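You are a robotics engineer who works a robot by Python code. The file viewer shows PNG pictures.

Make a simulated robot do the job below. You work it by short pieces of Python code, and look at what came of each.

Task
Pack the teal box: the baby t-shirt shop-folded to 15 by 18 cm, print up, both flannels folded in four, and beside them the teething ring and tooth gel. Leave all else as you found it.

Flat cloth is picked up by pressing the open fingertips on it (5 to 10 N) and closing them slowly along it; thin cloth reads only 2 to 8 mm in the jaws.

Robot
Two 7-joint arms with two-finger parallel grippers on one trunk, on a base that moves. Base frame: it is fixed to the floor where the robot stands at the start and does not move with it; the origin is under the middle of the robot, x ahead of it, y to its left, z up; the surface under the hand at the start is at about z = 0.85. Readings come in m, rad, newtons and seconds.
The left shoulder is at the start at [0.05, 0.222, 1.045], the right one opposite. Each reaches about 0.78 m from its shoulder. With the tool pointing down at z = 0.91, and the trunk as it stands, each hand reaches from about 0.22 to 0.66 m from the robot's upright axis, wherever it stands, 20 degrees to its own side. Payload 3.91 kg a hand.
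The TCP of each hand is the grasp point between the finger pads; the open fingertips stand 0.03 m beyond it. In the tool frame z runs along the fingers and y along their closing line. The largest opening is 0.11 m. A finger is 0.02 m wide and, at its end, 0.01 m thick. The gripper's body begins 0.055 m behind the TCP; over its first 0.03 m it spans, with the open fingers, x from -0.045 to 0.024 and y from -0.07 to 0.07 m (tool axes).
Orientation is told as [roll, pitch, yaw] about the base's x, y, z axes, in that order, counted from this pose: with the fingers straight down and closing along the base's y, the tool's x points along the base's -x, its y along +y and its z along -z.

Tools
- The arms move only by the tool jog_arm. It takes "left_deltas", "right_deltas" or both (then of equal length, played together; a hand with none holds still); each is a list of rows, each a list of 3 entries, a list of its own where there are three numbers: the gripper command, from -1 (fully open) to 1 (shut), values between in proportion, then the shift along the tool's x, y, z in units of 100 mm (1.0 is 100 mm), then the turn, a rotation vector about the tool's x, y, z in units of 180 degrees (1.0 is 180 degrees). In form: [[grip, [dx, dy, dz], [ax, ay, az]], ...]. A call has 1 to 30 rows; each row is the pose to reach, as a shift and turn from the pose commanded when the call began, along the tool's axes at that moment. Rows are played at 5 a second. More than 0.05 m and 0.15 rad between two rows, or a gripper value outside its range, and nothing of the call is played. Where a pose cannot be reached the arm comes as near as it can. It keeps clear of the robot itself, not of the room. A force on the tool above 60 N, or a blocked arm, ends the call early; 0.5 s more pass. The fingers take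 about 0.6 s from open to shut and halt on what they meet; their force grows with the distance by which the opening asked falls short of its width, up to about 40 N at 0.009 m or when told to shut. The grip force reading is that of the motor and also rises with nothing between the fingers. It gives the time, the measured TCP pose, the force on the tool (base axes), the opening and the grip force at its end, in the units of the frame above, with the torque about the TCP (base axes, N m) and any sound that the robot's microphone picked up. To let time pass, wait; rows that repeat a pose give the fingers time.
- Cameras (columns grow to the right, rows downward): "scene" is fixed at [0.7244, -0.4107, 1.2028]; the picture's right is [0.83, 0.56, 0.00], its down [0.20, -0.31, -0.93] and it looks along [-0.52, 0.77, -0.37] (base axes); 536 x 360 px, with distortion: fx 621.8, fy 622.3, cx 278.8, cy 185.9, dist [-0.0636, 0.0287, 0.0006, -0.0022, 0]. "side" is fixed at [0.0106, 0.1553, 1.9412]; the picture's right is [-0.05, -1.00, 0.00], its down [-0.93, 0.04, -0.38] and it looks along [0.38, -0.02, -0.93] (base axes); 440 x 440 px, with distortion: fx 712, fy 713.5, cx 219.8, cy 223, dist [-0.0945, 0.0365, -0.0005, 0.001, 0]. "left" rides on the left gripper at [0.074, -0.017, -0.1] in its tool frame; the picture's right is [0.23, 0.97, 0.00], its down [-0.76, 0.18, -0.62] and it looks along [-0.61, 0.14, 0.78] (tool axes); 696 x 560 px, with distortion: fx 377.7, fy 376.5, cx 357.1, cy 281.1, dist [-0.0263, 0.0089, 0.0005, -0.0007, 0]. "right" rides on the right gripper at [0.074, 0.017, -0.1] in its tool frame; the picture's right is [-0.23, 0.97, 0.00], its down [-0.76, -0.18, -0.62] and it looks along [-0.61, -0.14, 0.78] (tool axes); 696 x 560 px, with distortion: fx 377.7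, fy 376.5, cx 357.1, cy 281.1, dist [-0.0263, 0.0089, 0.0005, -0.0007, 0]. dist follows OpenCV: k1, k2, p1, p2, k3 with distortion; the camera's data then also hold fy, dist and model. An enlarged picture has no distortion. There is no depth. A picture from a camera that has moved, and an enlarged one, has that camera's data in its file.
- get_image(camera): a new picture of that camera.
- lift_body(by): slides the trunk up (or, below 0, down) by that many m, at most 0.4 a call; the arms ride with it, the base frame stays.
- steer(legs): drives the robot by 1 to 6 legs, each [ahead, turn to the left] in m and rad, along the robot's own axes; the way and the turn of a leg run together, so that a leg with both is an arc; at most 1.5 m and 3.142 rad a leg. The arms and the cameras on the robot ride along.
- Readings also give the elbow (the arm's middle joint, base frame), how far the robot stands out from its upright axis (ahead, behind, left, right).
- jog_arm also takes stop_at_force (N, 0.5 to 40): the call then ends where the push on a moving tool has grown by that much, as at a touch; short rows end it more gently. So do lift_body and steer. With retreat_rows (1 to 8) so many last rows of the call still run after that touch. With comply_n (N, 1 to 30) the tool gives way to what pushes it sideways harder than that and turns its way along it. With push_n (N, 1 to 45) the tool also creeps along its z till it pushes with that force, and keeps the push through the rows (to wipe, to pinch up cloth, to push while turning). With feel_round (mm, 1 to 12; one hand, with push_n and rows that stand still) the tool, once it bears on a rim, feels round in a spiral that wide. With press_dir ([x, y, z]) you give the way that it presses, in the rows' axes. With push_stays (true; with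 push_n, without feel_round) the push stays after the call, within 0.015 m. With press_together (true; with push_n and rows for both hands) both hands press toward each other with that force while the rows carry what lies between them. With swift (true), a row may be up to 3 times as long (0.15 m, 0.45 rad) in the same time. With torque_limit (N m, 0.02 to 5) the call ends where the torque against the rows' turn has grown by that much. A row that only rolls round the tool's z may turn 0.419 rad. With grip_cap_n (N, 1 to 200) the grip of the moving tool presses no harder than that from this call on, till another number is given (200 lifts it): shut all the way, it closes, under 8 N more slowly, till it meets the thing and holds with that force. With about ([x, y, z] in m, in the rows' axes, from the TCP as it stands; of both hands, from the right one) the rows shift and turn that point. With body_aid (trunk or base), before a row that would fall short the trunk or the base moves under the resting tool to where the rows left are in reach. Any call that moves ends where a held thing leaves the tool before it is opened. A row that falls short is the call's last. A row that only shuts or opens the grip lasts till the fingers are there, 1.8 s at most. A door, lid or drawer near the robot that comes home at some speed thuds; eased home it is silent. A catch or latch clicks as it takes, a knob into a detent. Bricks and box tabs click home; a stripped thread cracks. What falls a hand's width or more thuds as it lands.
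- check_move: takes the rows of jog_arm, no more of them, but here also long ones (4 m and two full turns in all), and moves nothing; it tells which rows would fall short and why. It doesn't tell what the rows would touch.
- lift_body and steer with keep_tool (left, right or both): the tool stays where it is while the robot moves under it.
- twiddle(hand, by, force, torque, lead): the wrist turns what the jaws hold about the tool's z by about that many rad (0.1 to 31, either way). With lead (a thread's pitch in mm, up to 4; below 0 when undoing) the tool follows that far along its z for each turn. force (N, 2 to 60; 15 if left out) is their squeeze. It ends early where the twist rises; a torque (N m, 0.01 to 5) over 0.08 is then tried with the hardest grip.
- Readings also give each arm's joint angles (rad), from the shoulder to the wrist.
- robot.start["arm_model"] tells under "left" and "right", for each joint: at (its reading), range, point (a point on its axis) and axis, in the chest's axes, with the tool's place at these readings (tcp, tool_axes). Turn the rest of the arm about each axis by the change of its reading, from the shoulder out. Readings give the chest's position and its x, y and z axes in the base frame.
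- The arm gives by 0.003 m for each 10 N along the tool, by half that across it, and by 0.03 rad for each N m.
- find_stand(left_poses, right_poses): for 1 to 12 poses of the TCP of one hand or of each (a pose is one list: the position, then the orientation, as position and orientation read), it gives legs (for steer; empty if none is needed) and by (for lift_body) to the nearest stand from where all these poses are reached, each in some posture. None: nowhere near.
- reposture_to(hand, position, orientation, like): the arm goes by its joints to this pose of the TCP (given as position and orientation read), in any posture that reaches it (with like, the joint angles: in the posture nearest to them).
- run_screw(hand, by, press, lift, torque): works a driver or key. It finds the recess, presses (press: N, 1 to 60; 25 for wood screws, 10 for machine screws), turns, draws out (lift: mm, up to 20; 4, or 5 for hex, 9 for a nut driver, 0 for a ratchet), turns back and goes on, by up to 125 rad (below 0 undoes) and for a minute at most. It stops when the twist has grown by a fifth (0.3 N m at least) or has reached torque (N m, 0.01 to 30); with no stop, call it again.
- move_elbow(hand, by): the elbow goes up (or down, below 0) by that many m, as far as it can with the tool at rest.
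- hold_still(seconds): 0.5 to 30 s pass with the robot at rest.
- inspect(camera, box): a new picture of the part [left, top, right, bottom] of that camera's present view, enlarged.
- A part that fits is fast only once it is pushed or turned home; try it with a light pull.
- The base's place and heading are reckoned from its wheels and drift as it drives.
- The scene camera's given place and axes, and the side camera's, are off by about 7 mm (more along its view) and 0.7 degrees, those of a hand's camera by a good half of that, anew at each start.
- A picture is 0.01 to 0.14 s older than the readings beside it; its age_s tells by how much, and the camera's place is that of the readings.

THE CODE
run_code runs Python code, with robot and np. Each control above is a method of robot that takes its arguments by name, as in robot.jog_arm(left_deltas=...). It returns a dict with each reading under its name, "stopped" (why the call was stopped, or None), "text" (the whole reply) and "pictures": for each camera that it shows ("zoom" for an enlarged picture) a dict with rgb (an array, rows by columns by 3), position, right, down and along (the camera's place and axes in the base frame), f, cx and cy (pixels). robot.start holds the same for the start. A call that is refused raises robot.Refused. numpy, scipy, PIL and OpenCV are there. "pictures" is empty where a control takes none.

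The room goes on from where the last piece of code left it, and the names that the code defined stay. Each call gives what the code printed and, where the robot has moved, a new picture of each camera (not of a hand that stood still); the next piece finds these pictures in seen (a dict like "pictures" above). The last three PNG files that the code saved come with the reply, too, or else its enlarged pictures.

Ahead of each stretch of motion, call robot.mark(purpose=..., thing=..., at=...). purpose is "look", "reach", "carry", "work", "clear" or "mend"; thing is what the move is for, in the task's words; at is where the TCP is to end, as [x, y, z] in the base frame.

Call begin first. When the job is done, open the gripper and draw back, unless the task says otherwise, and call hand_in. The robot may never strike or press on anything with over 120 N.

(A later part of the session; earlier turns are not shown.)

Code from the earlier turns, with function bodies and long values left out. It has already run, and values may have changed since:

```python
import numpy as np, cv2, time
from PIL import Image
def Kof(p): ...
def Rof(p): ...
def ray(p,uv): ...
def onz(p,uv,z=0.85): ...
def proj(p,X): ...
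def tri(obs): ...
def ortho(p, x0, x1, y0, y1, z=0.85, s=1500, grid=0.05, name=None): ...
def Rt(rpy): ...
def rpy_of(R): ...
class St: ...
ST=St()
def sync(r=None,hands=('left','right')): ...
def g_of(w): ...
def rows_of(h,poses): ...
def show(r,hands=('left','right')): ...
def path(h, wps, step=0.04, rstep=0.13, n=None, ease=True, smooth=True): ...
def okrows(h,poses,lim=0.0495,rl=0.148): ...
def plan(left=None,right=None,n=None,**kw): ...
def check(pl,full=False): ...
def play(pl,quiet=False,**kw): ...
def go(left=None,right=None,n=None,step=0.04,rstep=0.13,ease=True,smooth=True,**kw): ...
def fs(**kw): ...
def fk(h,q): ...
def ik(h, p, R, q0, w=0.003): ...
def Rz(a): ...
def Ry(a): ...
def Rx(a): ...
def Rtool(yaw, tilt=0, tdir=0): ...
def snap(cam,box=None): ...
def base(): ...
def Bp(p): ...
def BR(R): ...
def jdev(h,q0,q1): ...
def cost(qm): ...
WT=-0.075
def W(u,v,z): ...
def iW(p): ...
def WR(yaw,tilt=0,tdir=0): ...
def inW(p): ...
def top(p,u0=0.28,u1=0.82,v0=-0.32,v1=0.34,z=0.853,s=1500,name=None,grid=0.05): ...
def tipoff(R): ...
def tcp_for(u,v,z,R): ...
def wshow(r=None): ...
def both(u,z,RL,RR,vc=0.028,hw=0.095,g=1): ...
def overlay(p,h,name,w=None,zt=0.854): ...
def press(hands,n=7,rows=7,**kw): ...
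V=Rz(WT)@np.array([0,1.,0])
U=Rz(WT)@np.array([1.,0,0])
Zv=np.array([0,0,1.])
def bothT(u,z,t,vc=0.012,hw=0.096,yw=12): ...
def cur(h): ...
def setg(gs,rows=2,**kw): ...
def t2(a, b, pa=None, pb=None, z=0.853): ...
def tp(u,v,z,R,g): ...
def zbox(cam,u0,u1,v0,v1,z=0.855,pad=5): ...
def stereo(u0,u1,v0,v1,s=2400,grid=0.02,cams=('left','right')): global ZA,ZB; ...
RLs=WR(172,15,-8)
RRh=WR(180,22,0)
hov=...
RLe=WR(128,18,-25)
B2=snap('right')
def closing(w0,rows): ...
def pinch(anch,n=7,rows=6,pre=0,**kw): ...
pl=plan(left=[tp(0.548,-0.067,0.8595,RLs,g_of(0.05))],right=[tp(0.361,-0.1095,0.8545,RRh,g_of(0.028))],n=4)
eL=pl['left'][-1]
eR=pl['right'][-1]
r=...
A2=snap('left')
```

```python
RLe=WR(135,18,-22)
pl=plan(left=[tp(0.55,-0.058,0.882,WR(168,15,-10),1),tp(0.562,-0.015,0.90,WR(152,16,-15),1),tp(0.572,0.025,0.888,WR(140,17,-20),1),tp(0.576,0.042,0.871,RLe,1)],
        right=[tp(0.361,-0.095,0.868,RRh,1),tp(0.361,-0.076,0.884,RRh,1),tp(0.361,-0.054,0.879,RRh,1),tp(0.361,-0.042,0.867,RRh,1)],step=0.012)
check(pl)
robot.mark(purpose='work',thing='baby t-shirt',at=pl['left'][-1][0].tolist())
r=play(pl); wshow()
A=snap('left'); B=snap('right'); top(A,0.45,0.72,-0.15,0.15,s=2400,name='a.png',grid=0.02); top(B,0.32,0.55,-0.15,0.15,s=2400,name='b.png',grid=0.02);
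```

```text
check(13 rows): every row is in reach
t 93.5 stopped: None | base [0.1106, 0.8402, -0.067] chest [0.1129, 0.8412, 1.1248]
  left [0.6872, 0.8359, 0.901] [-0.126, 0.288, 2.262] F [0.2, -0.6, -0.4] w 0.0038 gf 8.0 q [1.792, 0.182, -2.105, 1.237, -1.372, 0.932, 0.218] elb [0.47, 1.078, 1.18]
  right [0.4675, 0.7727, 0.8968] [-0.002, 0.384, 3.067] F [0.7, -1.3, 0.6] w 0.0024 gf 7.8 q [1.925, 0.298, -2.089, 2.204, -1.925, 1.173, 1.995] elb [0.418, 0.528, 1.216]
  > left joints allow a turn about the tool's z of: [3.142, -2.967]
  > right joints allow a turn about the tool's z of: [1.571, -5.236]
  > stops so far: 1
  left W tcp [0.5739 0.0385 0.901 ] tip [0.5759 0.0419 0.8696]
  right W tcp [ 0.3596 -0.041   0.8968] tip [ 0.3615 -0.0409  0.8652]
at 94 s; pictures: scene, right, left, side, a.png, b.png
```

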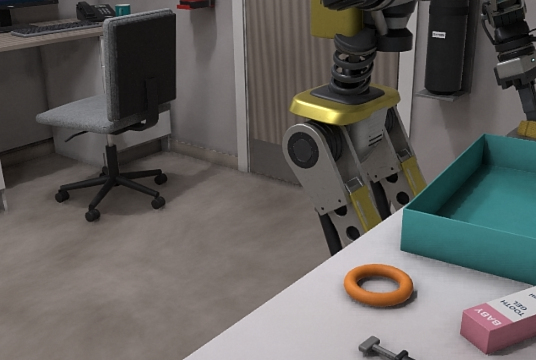

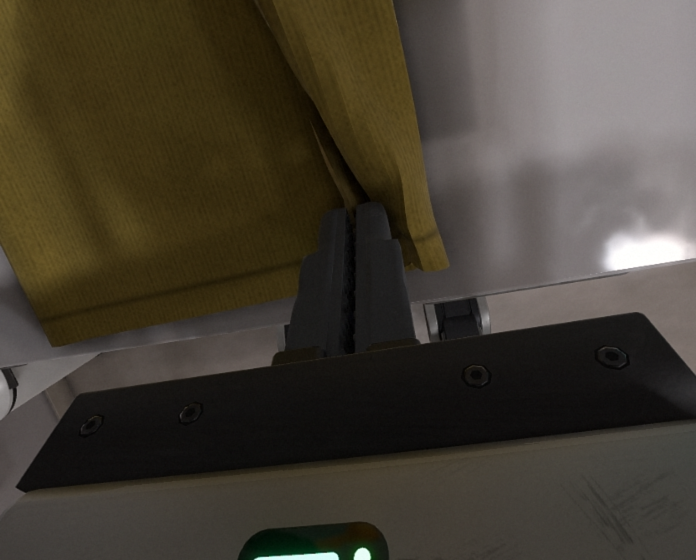

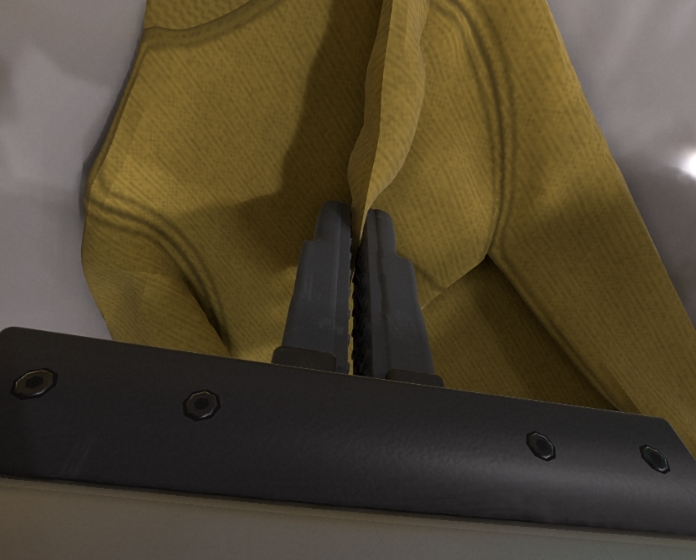

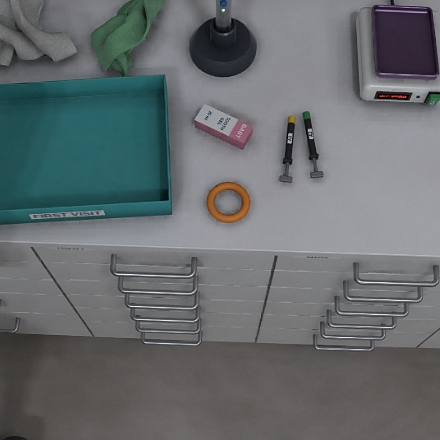

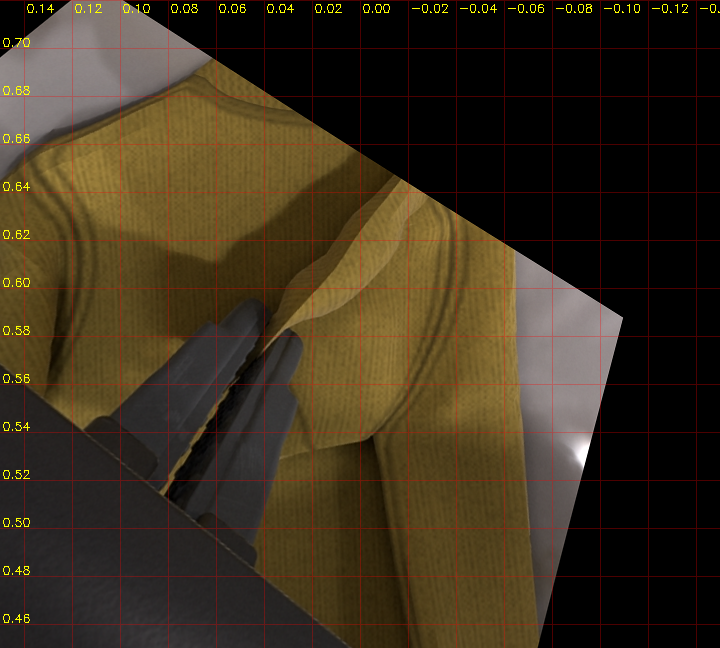

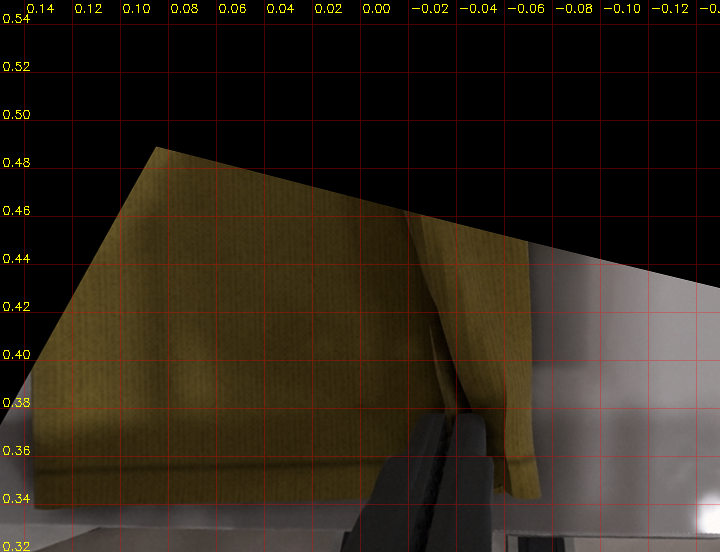

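```python
h45=Rz(WT)@np.array([0.64,0.77,0])
pL0,RL0,_=cur('left'); pR0,RR0,_=cur('right')
gl=g_of(0.022)
lookL=(W(0.45,0.20,1.06),WR(180,28),g_of(0.09)); lookR=(W(0.48,-0.10,1.12),WR(180,28),g_of(0.10))
a=dict(left=[(pL0+0.002*h45,RL0,gl),(pL0+0.006*h45-0.002*Zv,RL0,gl),(pL0+0.016*h45-0.004*Zv,RL0,gl),(pL0+0.028*h45-0.004*Zv,RL0,gl),(pL0+0.040*h45-0.003*Zv,RL0,gl),(pL0+0.05*h45+0.004*Zv,RL0,gl)],
       right=[(pR0+0.006*V,RR0,1),(pR0+0.012*V,RR0,gl),(pR0+0.02*V-0.001*Zv,RR0,gl),(pR0+0.03*V-0.002*Zv,RR0,gl),(pR0+0.041*V-0.001*Zv,RR0,gl),(pR0+0.05*V+0.006*Zv,RR0,gl)])
keep={h:list(ST.cmd[h]) for h in a}
for h in a: ST.cmd[h]=list(a[h][-1])
b=plan(left=[(a['left'][-1][0]+0.05*Zv+0.01*V,WR(145,20,-15),gl),lookL],right=[(a['right'][-1][0]+0.06*Zv,RR0,gl),lookR])
for h in a: ST.cmd[h]=keep[h]
pl={h:a[h]+b[h] for h in a}; check(pl)
robot.mark(purpose='clear',thing='baby t-shirt',at=lookL[0].tolist())
r=play(pl)
stereo(0.32,0.73,-0.14,0.24)
```

```text
check(14 rows): every row is in reach
t 97.3 stopped: None | base [0.1106, 0.8401, -0.067] chest [0.113, 0.8411, 1.1245]
  left [0.5761, 1.006, 1.06] [-0.004, 0.487, 3.058] F [1.4, 0.3, -1.2] w 0.0898 gf 0.0 q [2.414, 0.826, -2.197, 2.082, -1.525, 1.138, 1.155] elb [0.3409, 1.257, 1.276]
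  right [0.5835, 0.7031, 1.118] [-0.01, 0.487, 3.061] F [0.8, -0.1, 1.3] w 0.1002 gf 0.1 q [2.18, 0.578, -1.775, 1.812, -1.503, 1.41, 1.232] elb [0.354, 0.456, 1.27]
  > left joints allow a turn about the tool's z of: [4.014, -1.92]
  > right joints allow a turn about the tool's z of: [1.745, -4.189]
  > stops so far: 1
at 97 s; pictures: scene, right, left, side, a.png, b.png
```

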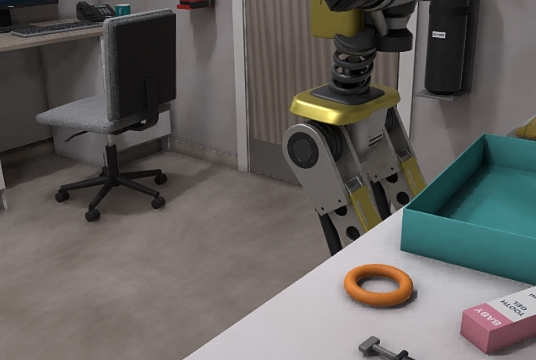

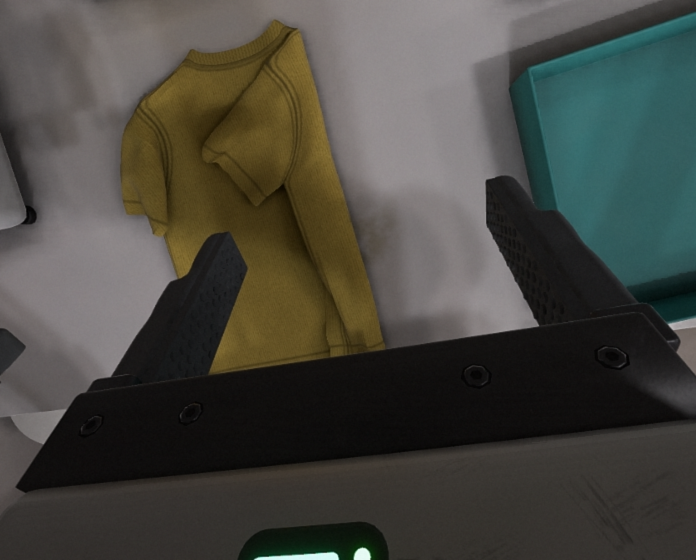

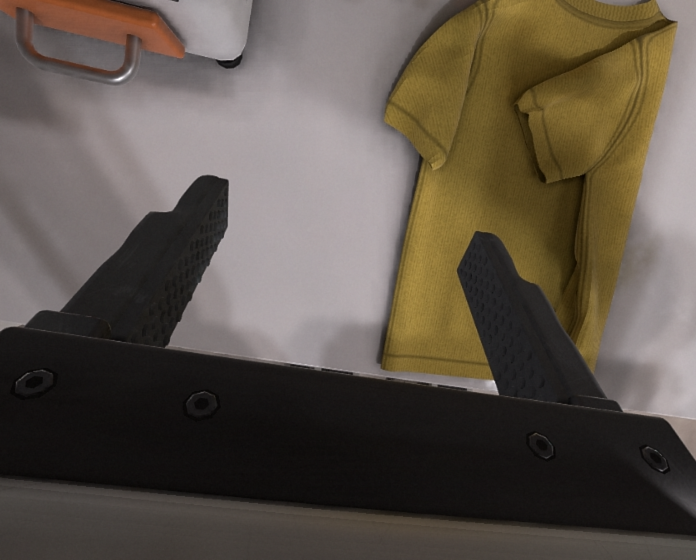

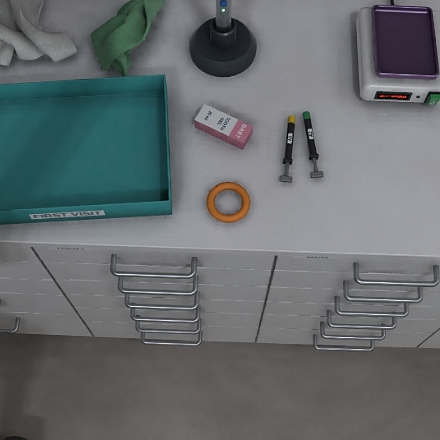

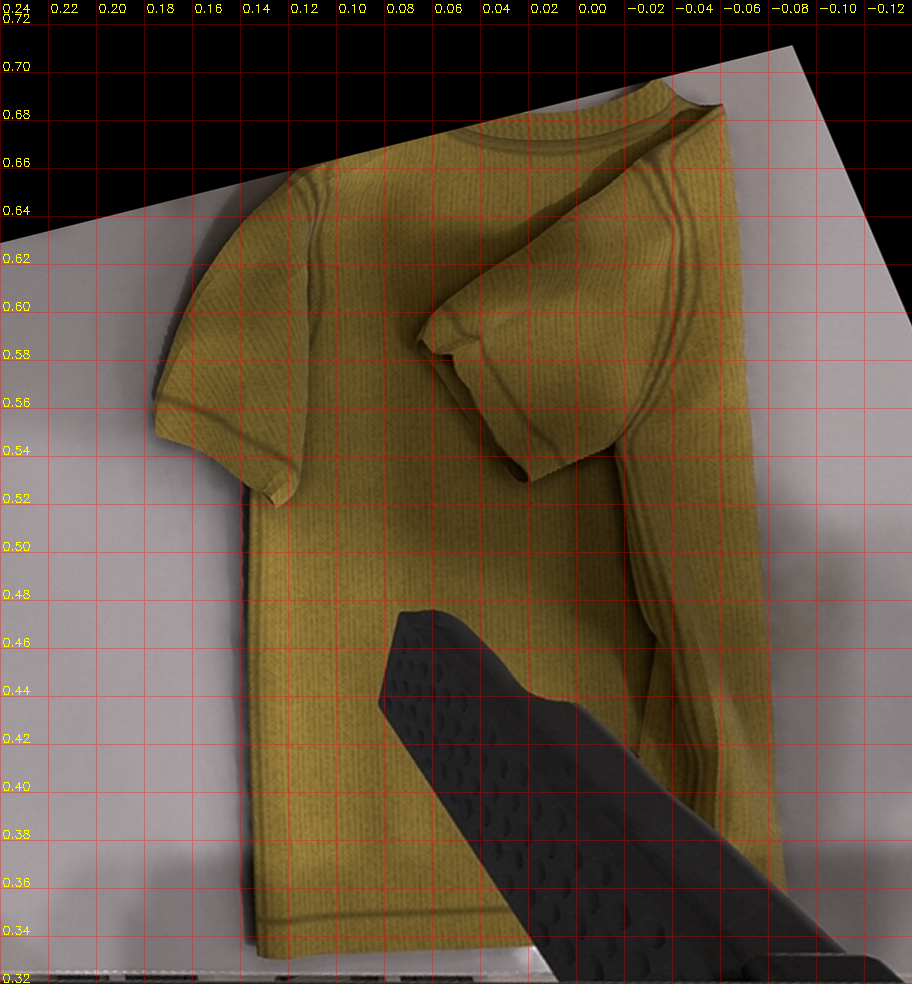

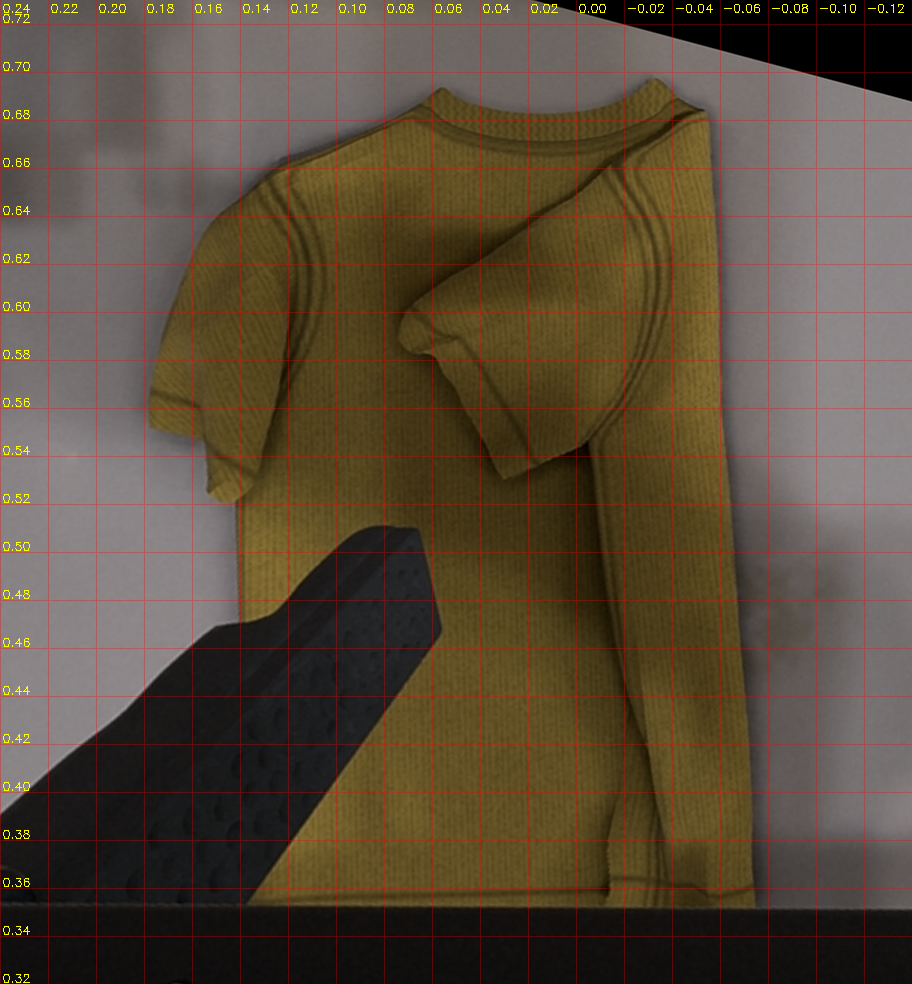

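```python
RLh=WR(180,22,0); RRs=WR(180+74,32,74)
hov=dict(left=[tp(0.36,0.15,0.94,RLh,g_of(0.04)),tp(0.347,0.115,0.865,RLh,g_of(0.028))],right=[tp(0.56,0.08,0.97,WR(235,32,55),g_of(0.05)),tp(0.574,0.158,0.91,RRs,g_of(0.036)),tp(0.574,0.1615,0.875,RRs,g_of(0.035))])
pl=plan(**hov,step=0.03); check(pl)
RRe=WR(180+115,22,35)
check(plan(left=hov['left']+[tp(0.347,0.103,0.852,RLh,1),tp(0.347,0.075,0.885,RLh,1),tp(0.347,0.0,0.865,RLh,1)],right=hov['right']+[tp(0.58,0.16,0.853,RRs,1),tp(0.595,0.09,0.93,WR(275,27,55),1),tp(0.605,0.0,0.875,RRe,1)]));
```

```text
check(14 rows): every row is in reach
check(21 rows): every row is in reach
at 97 s; pictures: scene, side
```

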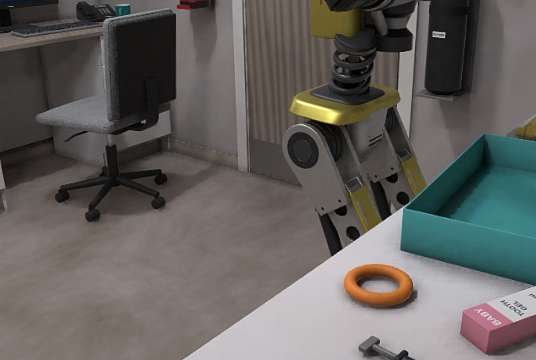

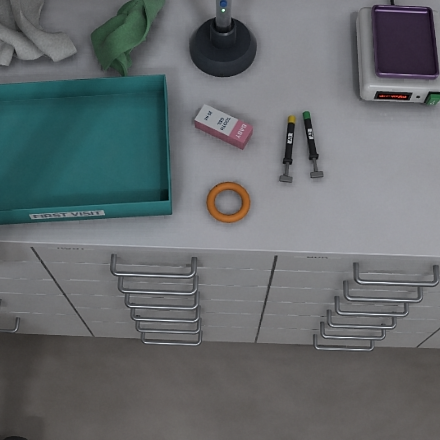

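```python
robot.mark(purpose='reach',thing='baby t-shirt',at=hov['left'][-1][0].tolist())
r=play(pl); wshow()
A2=snap('left'); B2=snap('right'); overlay(A2,'left','a.png'); overlay(B2,'right','b.png')
```

```text
t 100.8 stopped: None | base [0.1106, 0.8402, -0.067] chest [0.113, 0.8411, 1.1249]
  left [0.4643, 0.9297, 0.8965] [-0.007, 0.382, 3.063] F [0.8, 1.1, -0.8] w 0.0278 gf 0.0 q [2.033, 0.492, -2.248, 2.377, -2.012, 1.091, 1.958] elb [0.432, 1.17, 1.234]
  right [0.6944, 0.9522, 0.9052] [-0.005, 0.564, -1.93] F [1.4, -0.5, 0.9] w 0.0342 gf 0.1 q [1.461, -0.185, -1.597, 0.646, -1.347, 0.983, -0.539] elb [0.44, 0.672, 1.093]
  > left joints allow a turn about the tool's z of: [5.236, -1.222]
  > right joints allow a turn about the tool's z of: [3.665, -2.443]
  > stops so far: 1
  left W tcp [0.3446 0.1153 0.8965] tip [0.3465 0.1156 0.8649]
  right W tcp [0.5724 0.155  0.9052] tip [0.5744 0.1623 0.8745]
at 101 s; pictures: scene, right, left, side, a.png, b.png
```

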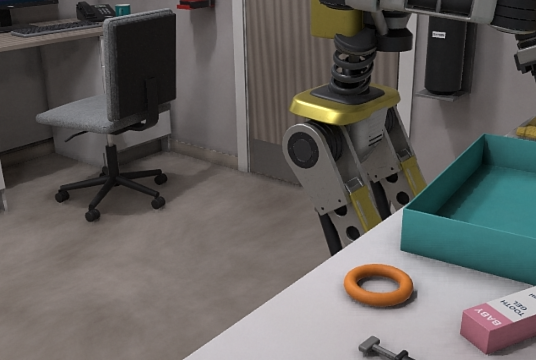

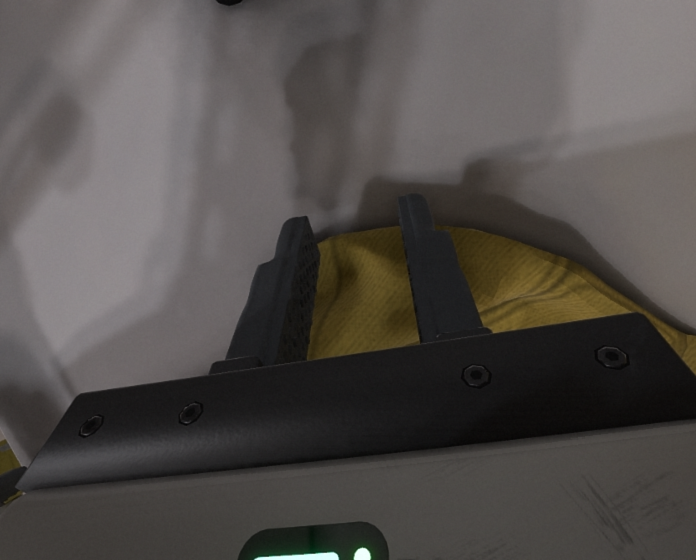

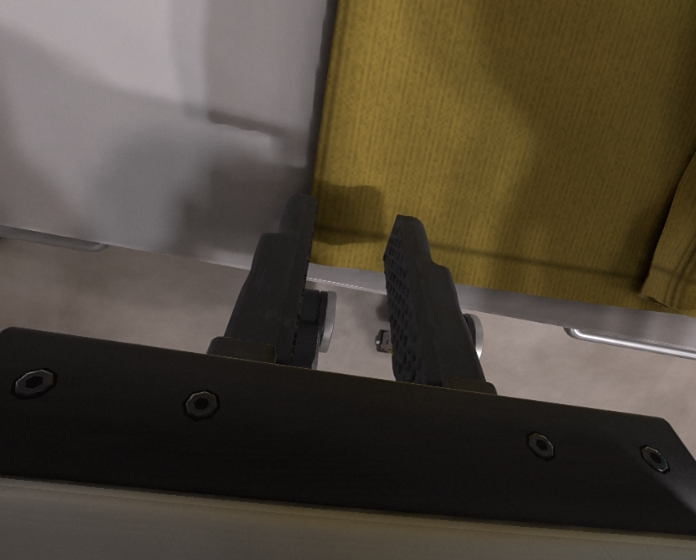

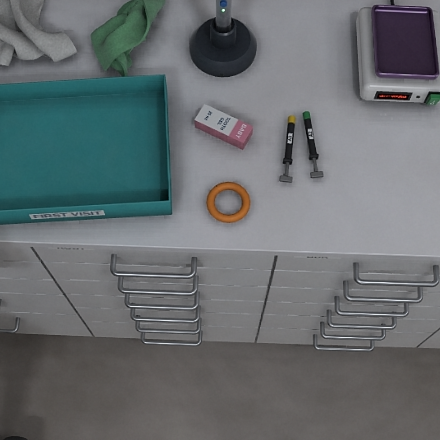

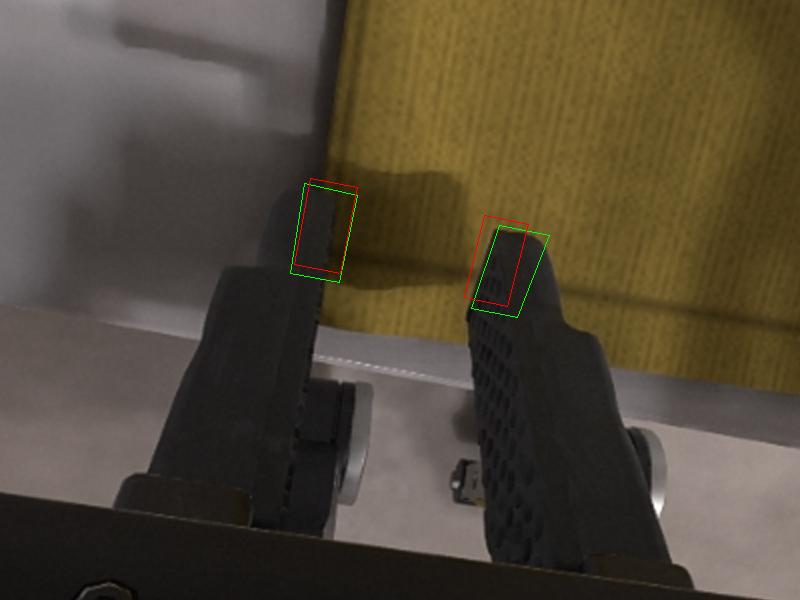

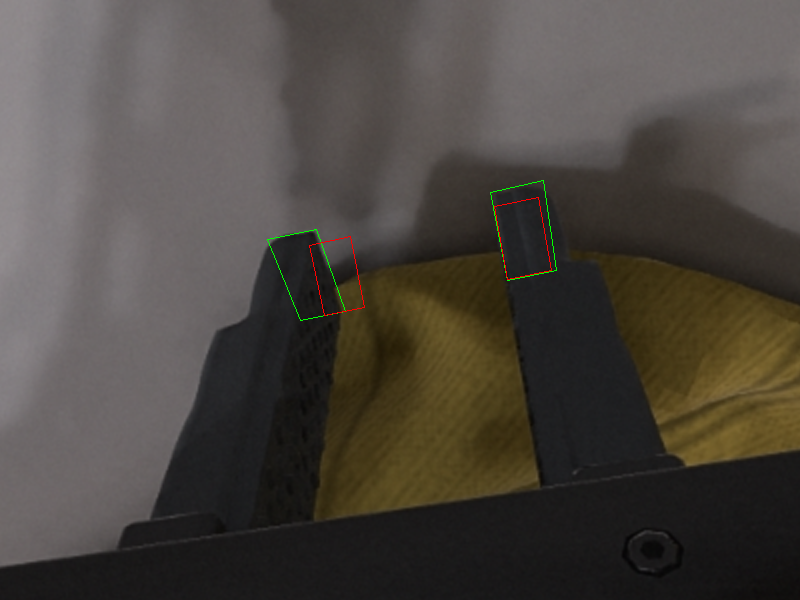

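```python
def pdir(hands): 
    d=sum(ST.cmd[h][1].T@np.array([0,0,-1.]) for h in hands); return (d/np.linalg.norm(d)).tolist()
def press(hands,n=7,rows=4,**kw):
    pl={h:[cur(h)]*rows for h in hands}
    return play(pl,push_n=n,press_dir=pdir(hands),quiet=True,**kw)
def pinch(anch,n=7,rows=4,pre=0,**kw):
    pl={}
    for h,a in anch.items():
        p,R,g=ST.cmd[h]; w=ST.last[h+'_grip_width']; y=R[:,1].copy(); y[2]=0; y/=np.linalg.norm(y)
        sh=np.zeros(3) if a is None else y*np.sign(y@a)/2
        gs=[g]*pre+closing(w,rows)
        pl[h]=[(p+sh*(w-max(0.004,(1-x)*0.055)),R,x) for x in gs]
    r=play(pl,push_n=n,press_dir=pdir(list(anch)),**kw); wshow(); return r
def grab(anch,n=7,rows=4,**kw):
    hs=list(anch)
    r=press(hs,n=n)
    for k in range(2):
        low=[h for h in hs if r[h+'_contact_force'][2]<4.2]
        if not low: break
        r=press(low,n=n)
    print('pressed',[(h,r[h+'_contact_force'][2],round(r[h+'_position'][2],4)) for h in hs])
    return pinch(anch,n=n,rows=rows,**kw)
robot.mark(purpose='work',thing='baby t-shirt',at=tcp_for(0.347,0.112,0.853,RLh).tolist())
r=go(left=[tp(0.346,0.112,0.8538,RLh,g_of(0.028))],right=[tp(0.575,0.158,0.8545,RRs,g_of(0.035))],n=3,quiet=True)
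r=grab({'left':-V,'right':U})
```

```text
pressed [('left', 8.3, 0.8834), ('right', 6.9, 0.8839)]
  sync left err 0.0007
  sync right err 0.0010
t 105.0 stopped: None | base [0.1106, 0.8402, -0.067] chest [0.1119, 0.841, 1.1249]
  left [0.4618, 0.9155, 0.8833] [-0.009, 0.387, 3.058] F [0.8, 4.1, 7.0] w 0.0043 gf 13.6 q [1.969, 0.433, -2.231, 2.346, -2.056, 1.114, 2.007] elb [0.444, 1.153, 1.221]
  right [0.7089, 0.9447, 0.8837] [-0.005, 0.571, -1.923] F [1.1, -0.8, 7.7] w 0.0034 gf 7.4 q [1.408, -0.272, -1.559, 0.412, -1.311, 0.997, -0.726] elb [0.4319, 0.697, 1.08]
  > left joints allow a turn about the tool's z of: [5.236, -1.745]
  > right joints allow a turn about the tool's z of: [3.665, -2.269]
  > stops so far: 1
  left W tcp [0.3432 0.101  0.8833] tip [0.3453 0.1013 0.8517]
  right W tcp [0.5874 0.1486 0.8837] tip [0.5894 0.1562 0.8531]
at 105 s; pictures: scene, right, left, side
```

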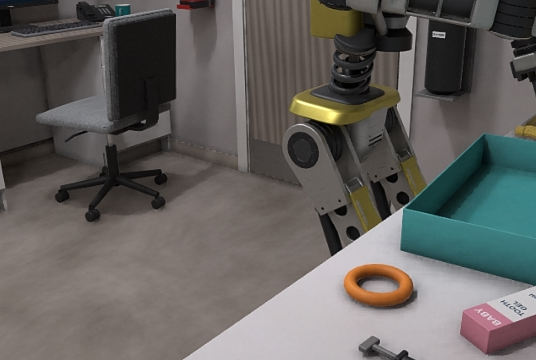

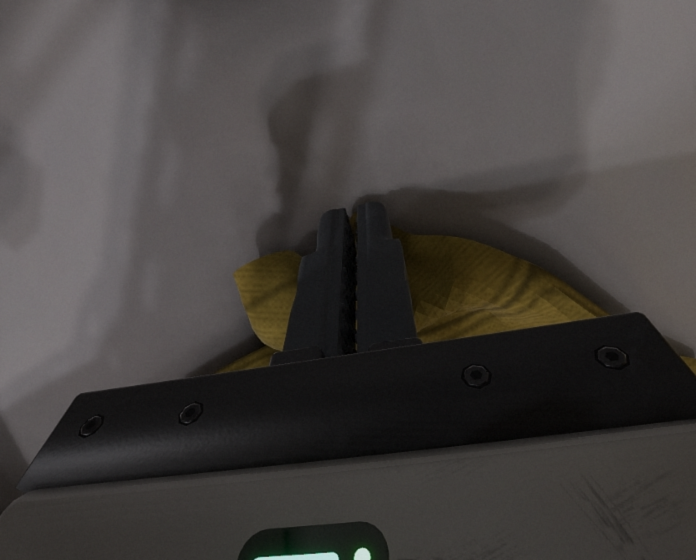

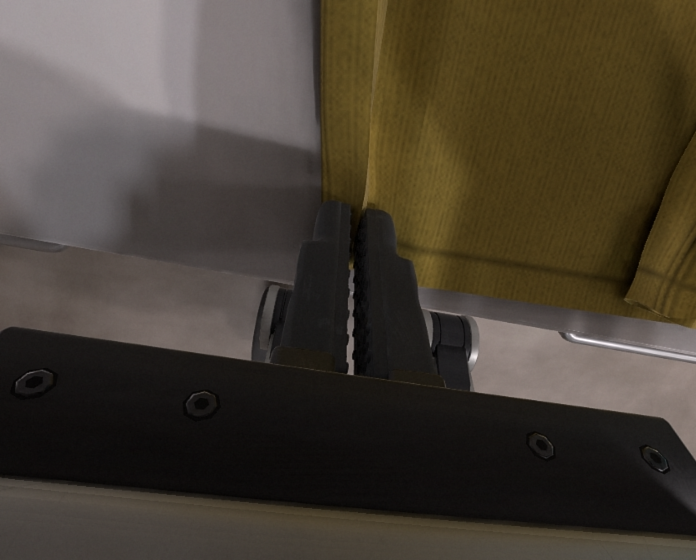

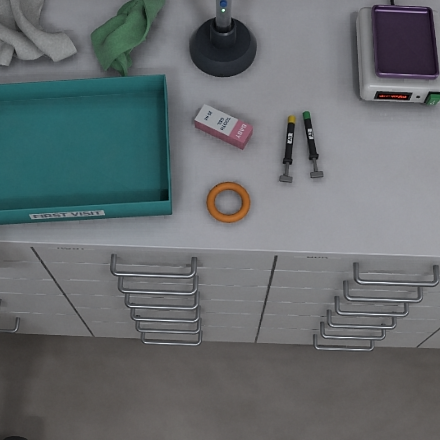

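```python
RRe=WR(180+112,22,38)
pl=plan(left=[tp(0.345,0.100,0.868,RLh,1),tp(0.345,0.080,0.884,RLh,1),tp(0.346,0.056,0.879,RLh,1),tp(0.346,0.042,0.867,RLh,1)],
        right=[tp(0.592,0.152,0.888,WR(258,32,70),1),tp(0.597,0.108,0.92,WR(270,29,60),1),tp(0.598,0.052,0.912,WR(284,25,47),1),tp(0.598,0.012,0.879,RRe,1)],step=0.014)
check(pl)
robot.mark(purpose='work',thing='baby t-shirt',at=pl['right'][-1][0].tolist())
r=play(pl); wshow()
A=snap('left'); B=snap('right'); top(B,0.42,0.72,-0.12,0.18,s=2400,name='b.png',grid=0.02); top(A,0.32,0.55,-0.12,0.18,s=2400,name='a.png',grid=0.02);
```

```text
check(16 rows): every row is in reach
t 108.6 stopped: None | base [0.1106, 0.8402, -0.067] chest [0.1128, 0.8411, 1.1246]
  left [0.4586, 0.857, 0.896] [0.011, 0.379, 3.074] F [0.3, 0.5, 0.6] w 0.0043 gf 13.8 q [1.957, 0.253, -2.107, 2.232, -1.92, 1.143, 2.053] elb [0.455, 1.099, 1.225]
  right [0.6963, 0.8102, 0.9053] [0.363, 0.099, -1.246] F [0.6, -0.4, 1.0] w 0.0032 gf 6.8 q [1.6, 0.173, -1.78, 1.133, -1.583, 1.042, -0.951] elb [0.442, 0.565, 1.129]
  > left joints allow a turn about the tool's z of: [5.236, -1.396]
  > right joints allow a turn about the tool's z of: [3.84, -1.92]
  > stops so far: 1
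  left W tcp [0.3444 0.0424 0.896 ] tip [0.3462 0.0421 0.8644]
  right W tcp [0.5849 0.0136 0.9053] tip [0.5975 0.0112 0.8764]
at 109 s; pictures: scene, right, left, side, b.png, a.png
```

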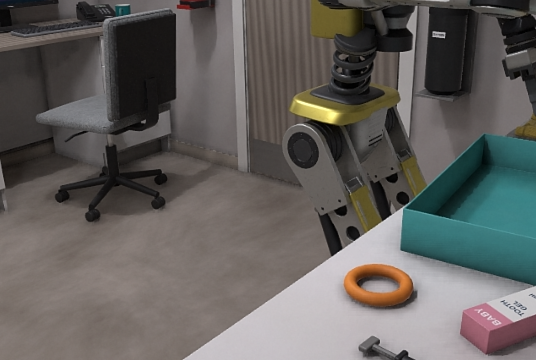

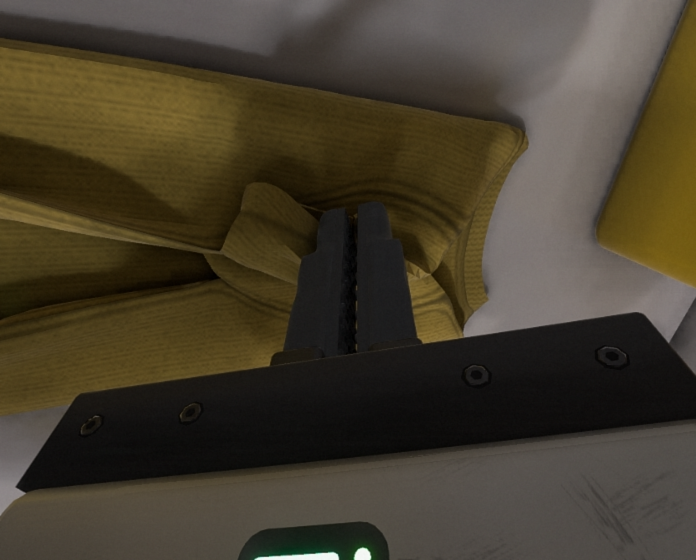

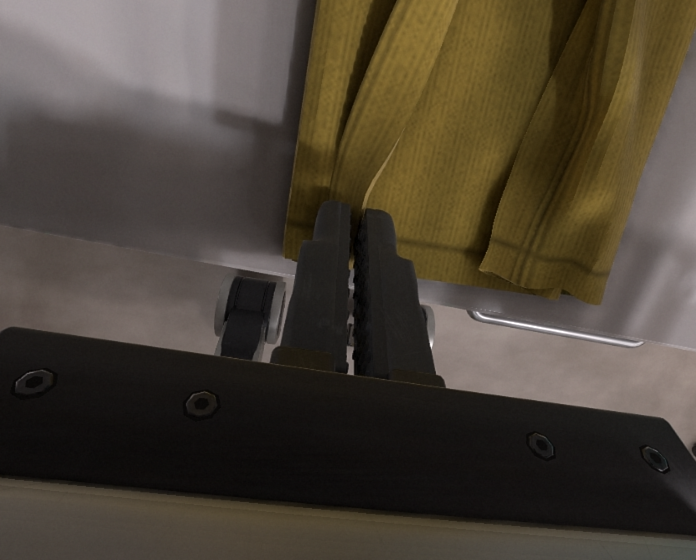

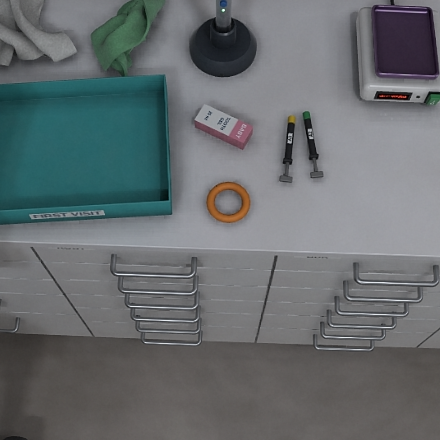

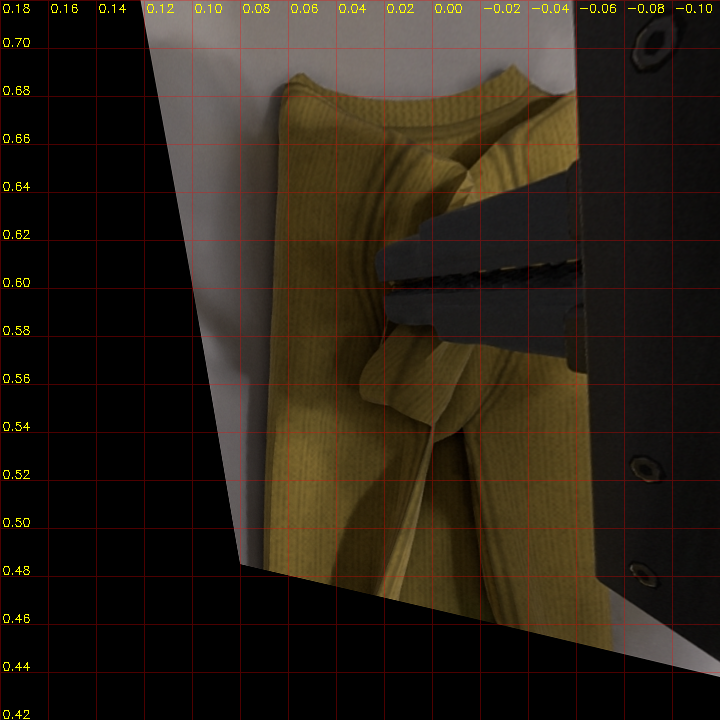

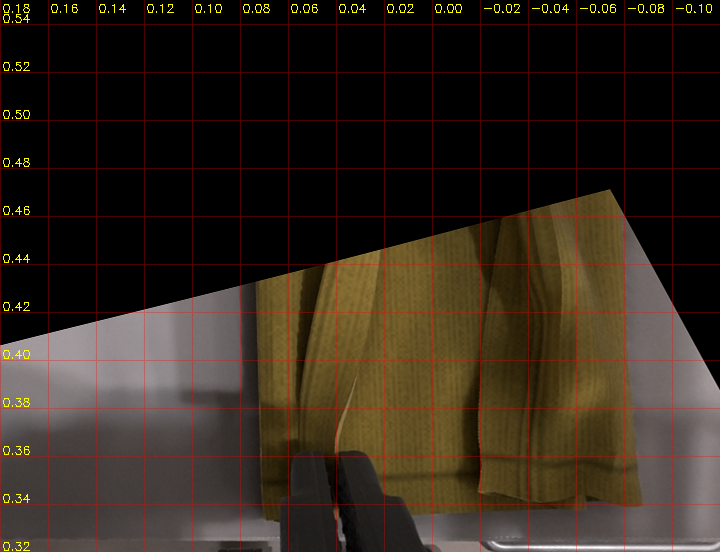

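```python
RRf=WR(180+98,48,80)
pl=plan(right=[tp(0.602,0.03,0.905,WR(288,30,55),1),tp(0.606,0.075,0.922,WR(280,42,72),1),tp(0.608,0.075,0.905,RRf,1),tp(0.608,0.058,0.884,RRf,1)],step=0.014)
check(pl)
robot.mark(purpose='mend',thing='baby t-shirt',at=pl['right'][-1][0].tolist())
r=play(pl); wshow()
B=snap('right'); top(B,0.42,0.72,-0.12,0.18,s=2400,name='b.png',grid=0.02); A=snap('left'); Image.fromarray(A['rgb']).save('a.png')
```

```text
check(10 rows): every row is in reach
t 111.0 stopped: None | base [0.1106, 0.8402, -0.067] chest [0.1129, 0.841, 1.1246]
  right [0.7157, 0.8379, 0.9083] [0.335, 0.778, -1.368] F [2.0, -0.6, 0.6] w 0.0032 gf 7.3 q [1.33, 0.211, -1.4, 0.892, -1.183, 0.929, -1.269] elb [0.432, 0.555, 1.057]
  > right joints allow a turn about the tool's z of: [4.887, -1.745]
  > stops so far: 1
  left W tcp [0.3442 0.0422 0.896 ] tip [0.346  0.0419 0.8644]
  right W tcp [0.6022 0.0426 0.9083] tip [0.6082 0.0576 0.8811]
at 111 s; pictures: scene, right, side, b.png, a.png
```

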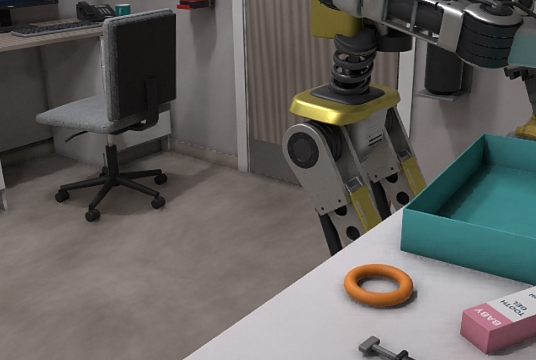

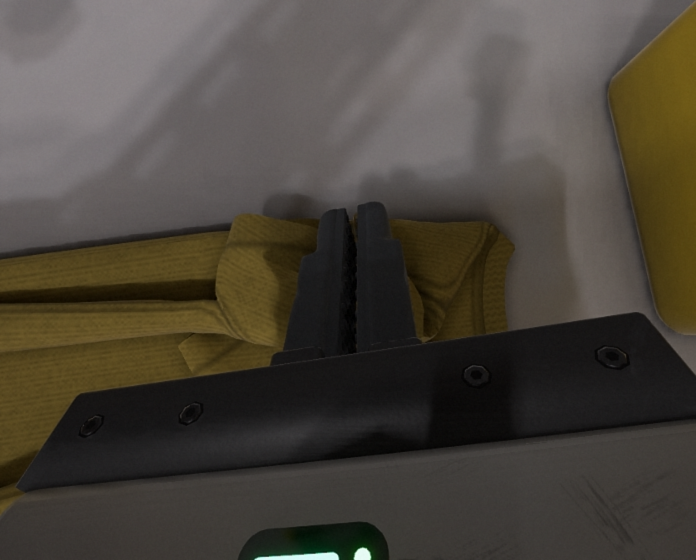

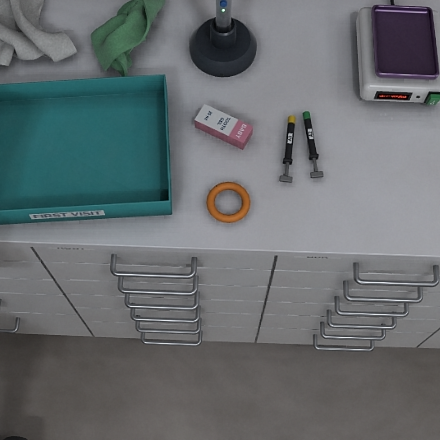

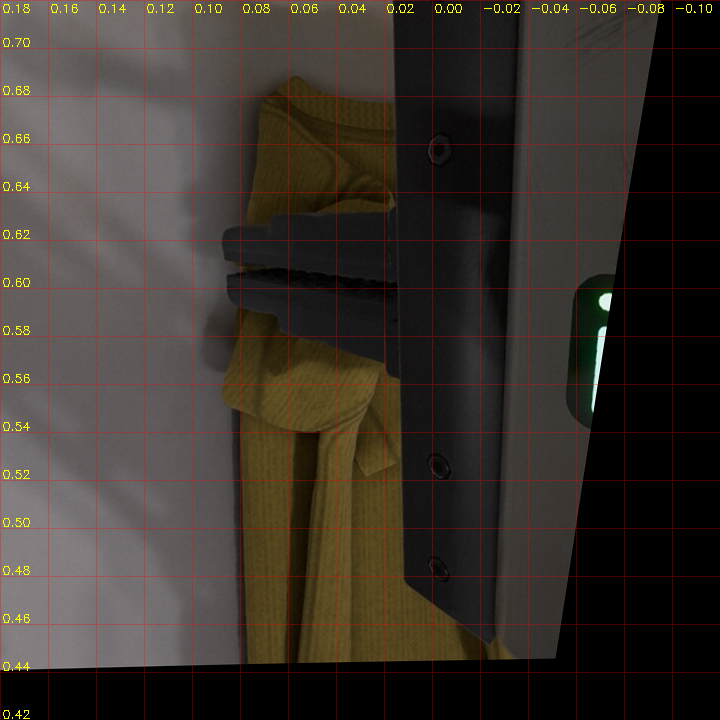

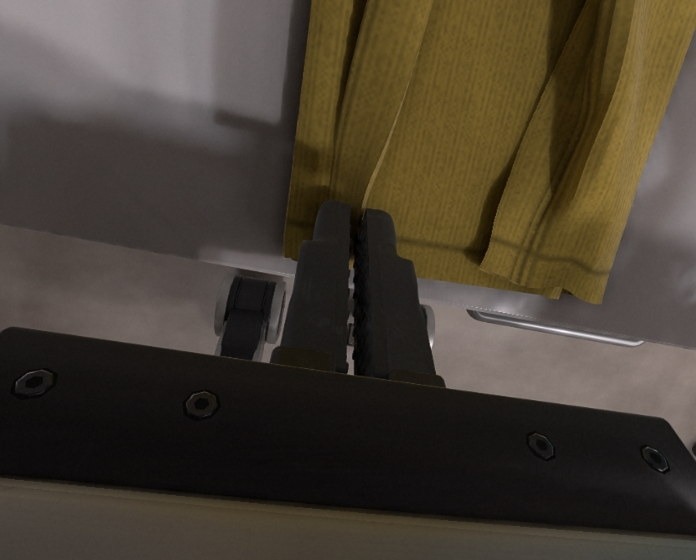

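```python
pl=plan(right=[tp(0.606,0.075,0.925,WR(272,42,76),1),tp(0.606,0.12,0.928,WR(262,42,66),1),tp(0.606,0.15,0.912,WR(255,42,62),1)],step=0.018)
check(pl)
robot.mark(purpose='mend',thing='baby t-shirt',at=pl['right'][-1][0].tolist())
r=play(pl); wshow()
B=snap('right'); top(B,0.42,0.72,-0.08,0.22,s=2400,name='b.png',grid=0.02); A=snap('left'); Image.fromarray(A['rgb']).save('a.png')
```

```text
check(8 rows): every row is in reach
t 113.2 stopped: None | base [0.1106, 0.8402, -0.067] chest [0.1129, 0.841, 1.1246]
  right [0.7189, 0.9347, 0.9371] [0.204, 0.702, -1.833] F [1.0, -0.9, 0.2] w 0.0032 gf 6.7 q [1.504, -0.033, -1.628, 0.876, -1.442, 0.77, -0.454] elb [0.446, 0.627, 1.104]
  > right joints allow a turn about the tool's z of: [3.491, -2.443]
  > stops so far: 1
  left W tcp [0.3446 0.0422 0.8959] tip [0.3464 0.042  0.8643]
  right W tcp [0.5981 0.1394 0.9371] tip [0.6062 0.1494 0.9082]
at 114 s; pictures: scene, right, side, b.png, a.png
```

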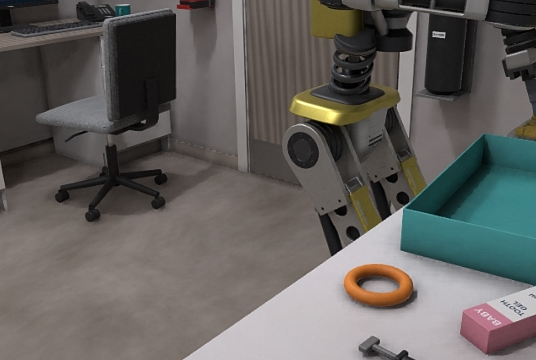

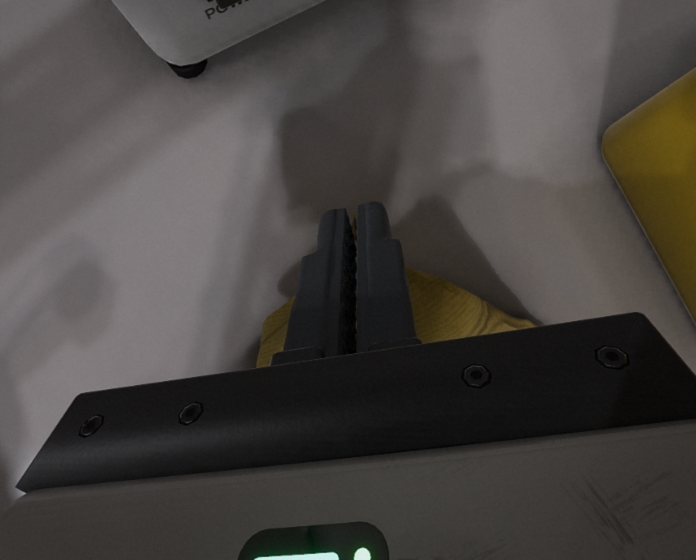

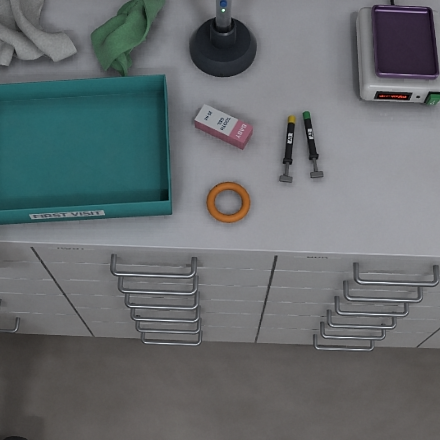

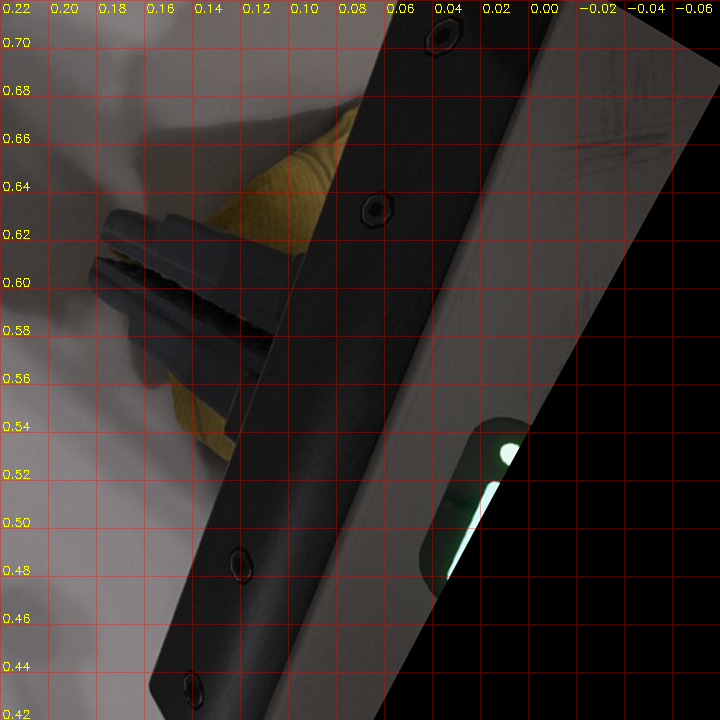

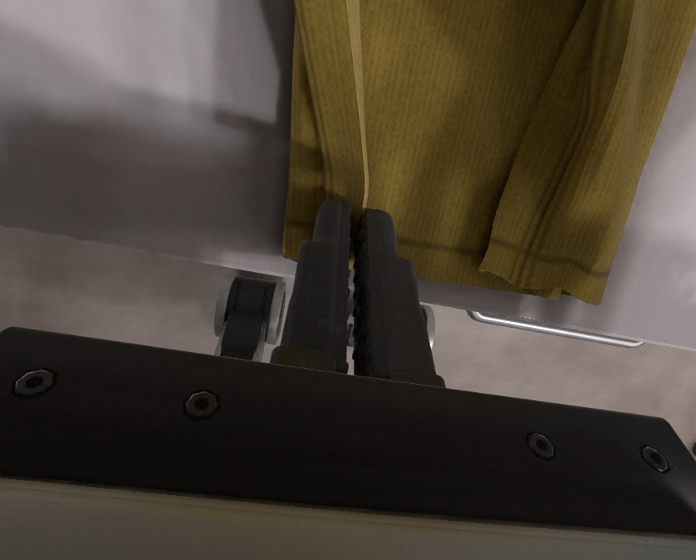

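```python
RRf=WR(180+95,55,85)
pl=plan(right=[tp(0.607,0.118,0.912,WR(262,47,70),1),tp(0.609,0.082,0.902,WR(270,52,79),1),tp(0.610,0.05,0.883,RRf,1)],step=0.013)
check(pl)
robot.mark(purpose='work',thing='baby t-shirt',at=pl['right'][-1][0].tolist())
r=play(pl); wshow()
B=snap('right'); top(B,0.42,0.72,-0.08,0.22,s=2400,name='b.png',grid=0.02); A=snap('left'); Image.fromarray(A['rgb']).save('a.png')
```

```text
check(10 rows): every row is in reach
t 115.9 stopped: None | base [0.1106, 0.8402, -0.067] chest [0.113, 0.8411, 1.1246]
  right [0.7194, 0.826, 0.9049] [0.239, 0.936, -1.44] F [2.0, -0.7, 0.0] w 0.0031 gf 6.8 q [1.26, 0.188, -1.267, 0.75, -1.072, 1.031, -1.403] elb [0.429, 0.561, 1.04]
  > right joints allow a turn about the tool's z of: [4.712, -1.571]
  > stops so far: 1
  left W tcp [0.3447 0.0422 0.8959] tip [0.3465 0.0419 0.8643]
  right W tcp [0.6068 0.0311 0.9049] tip [0.6101 0.0497 0.8796]
at 117 s; pictures: scene, right, side, b.png, a.png
```

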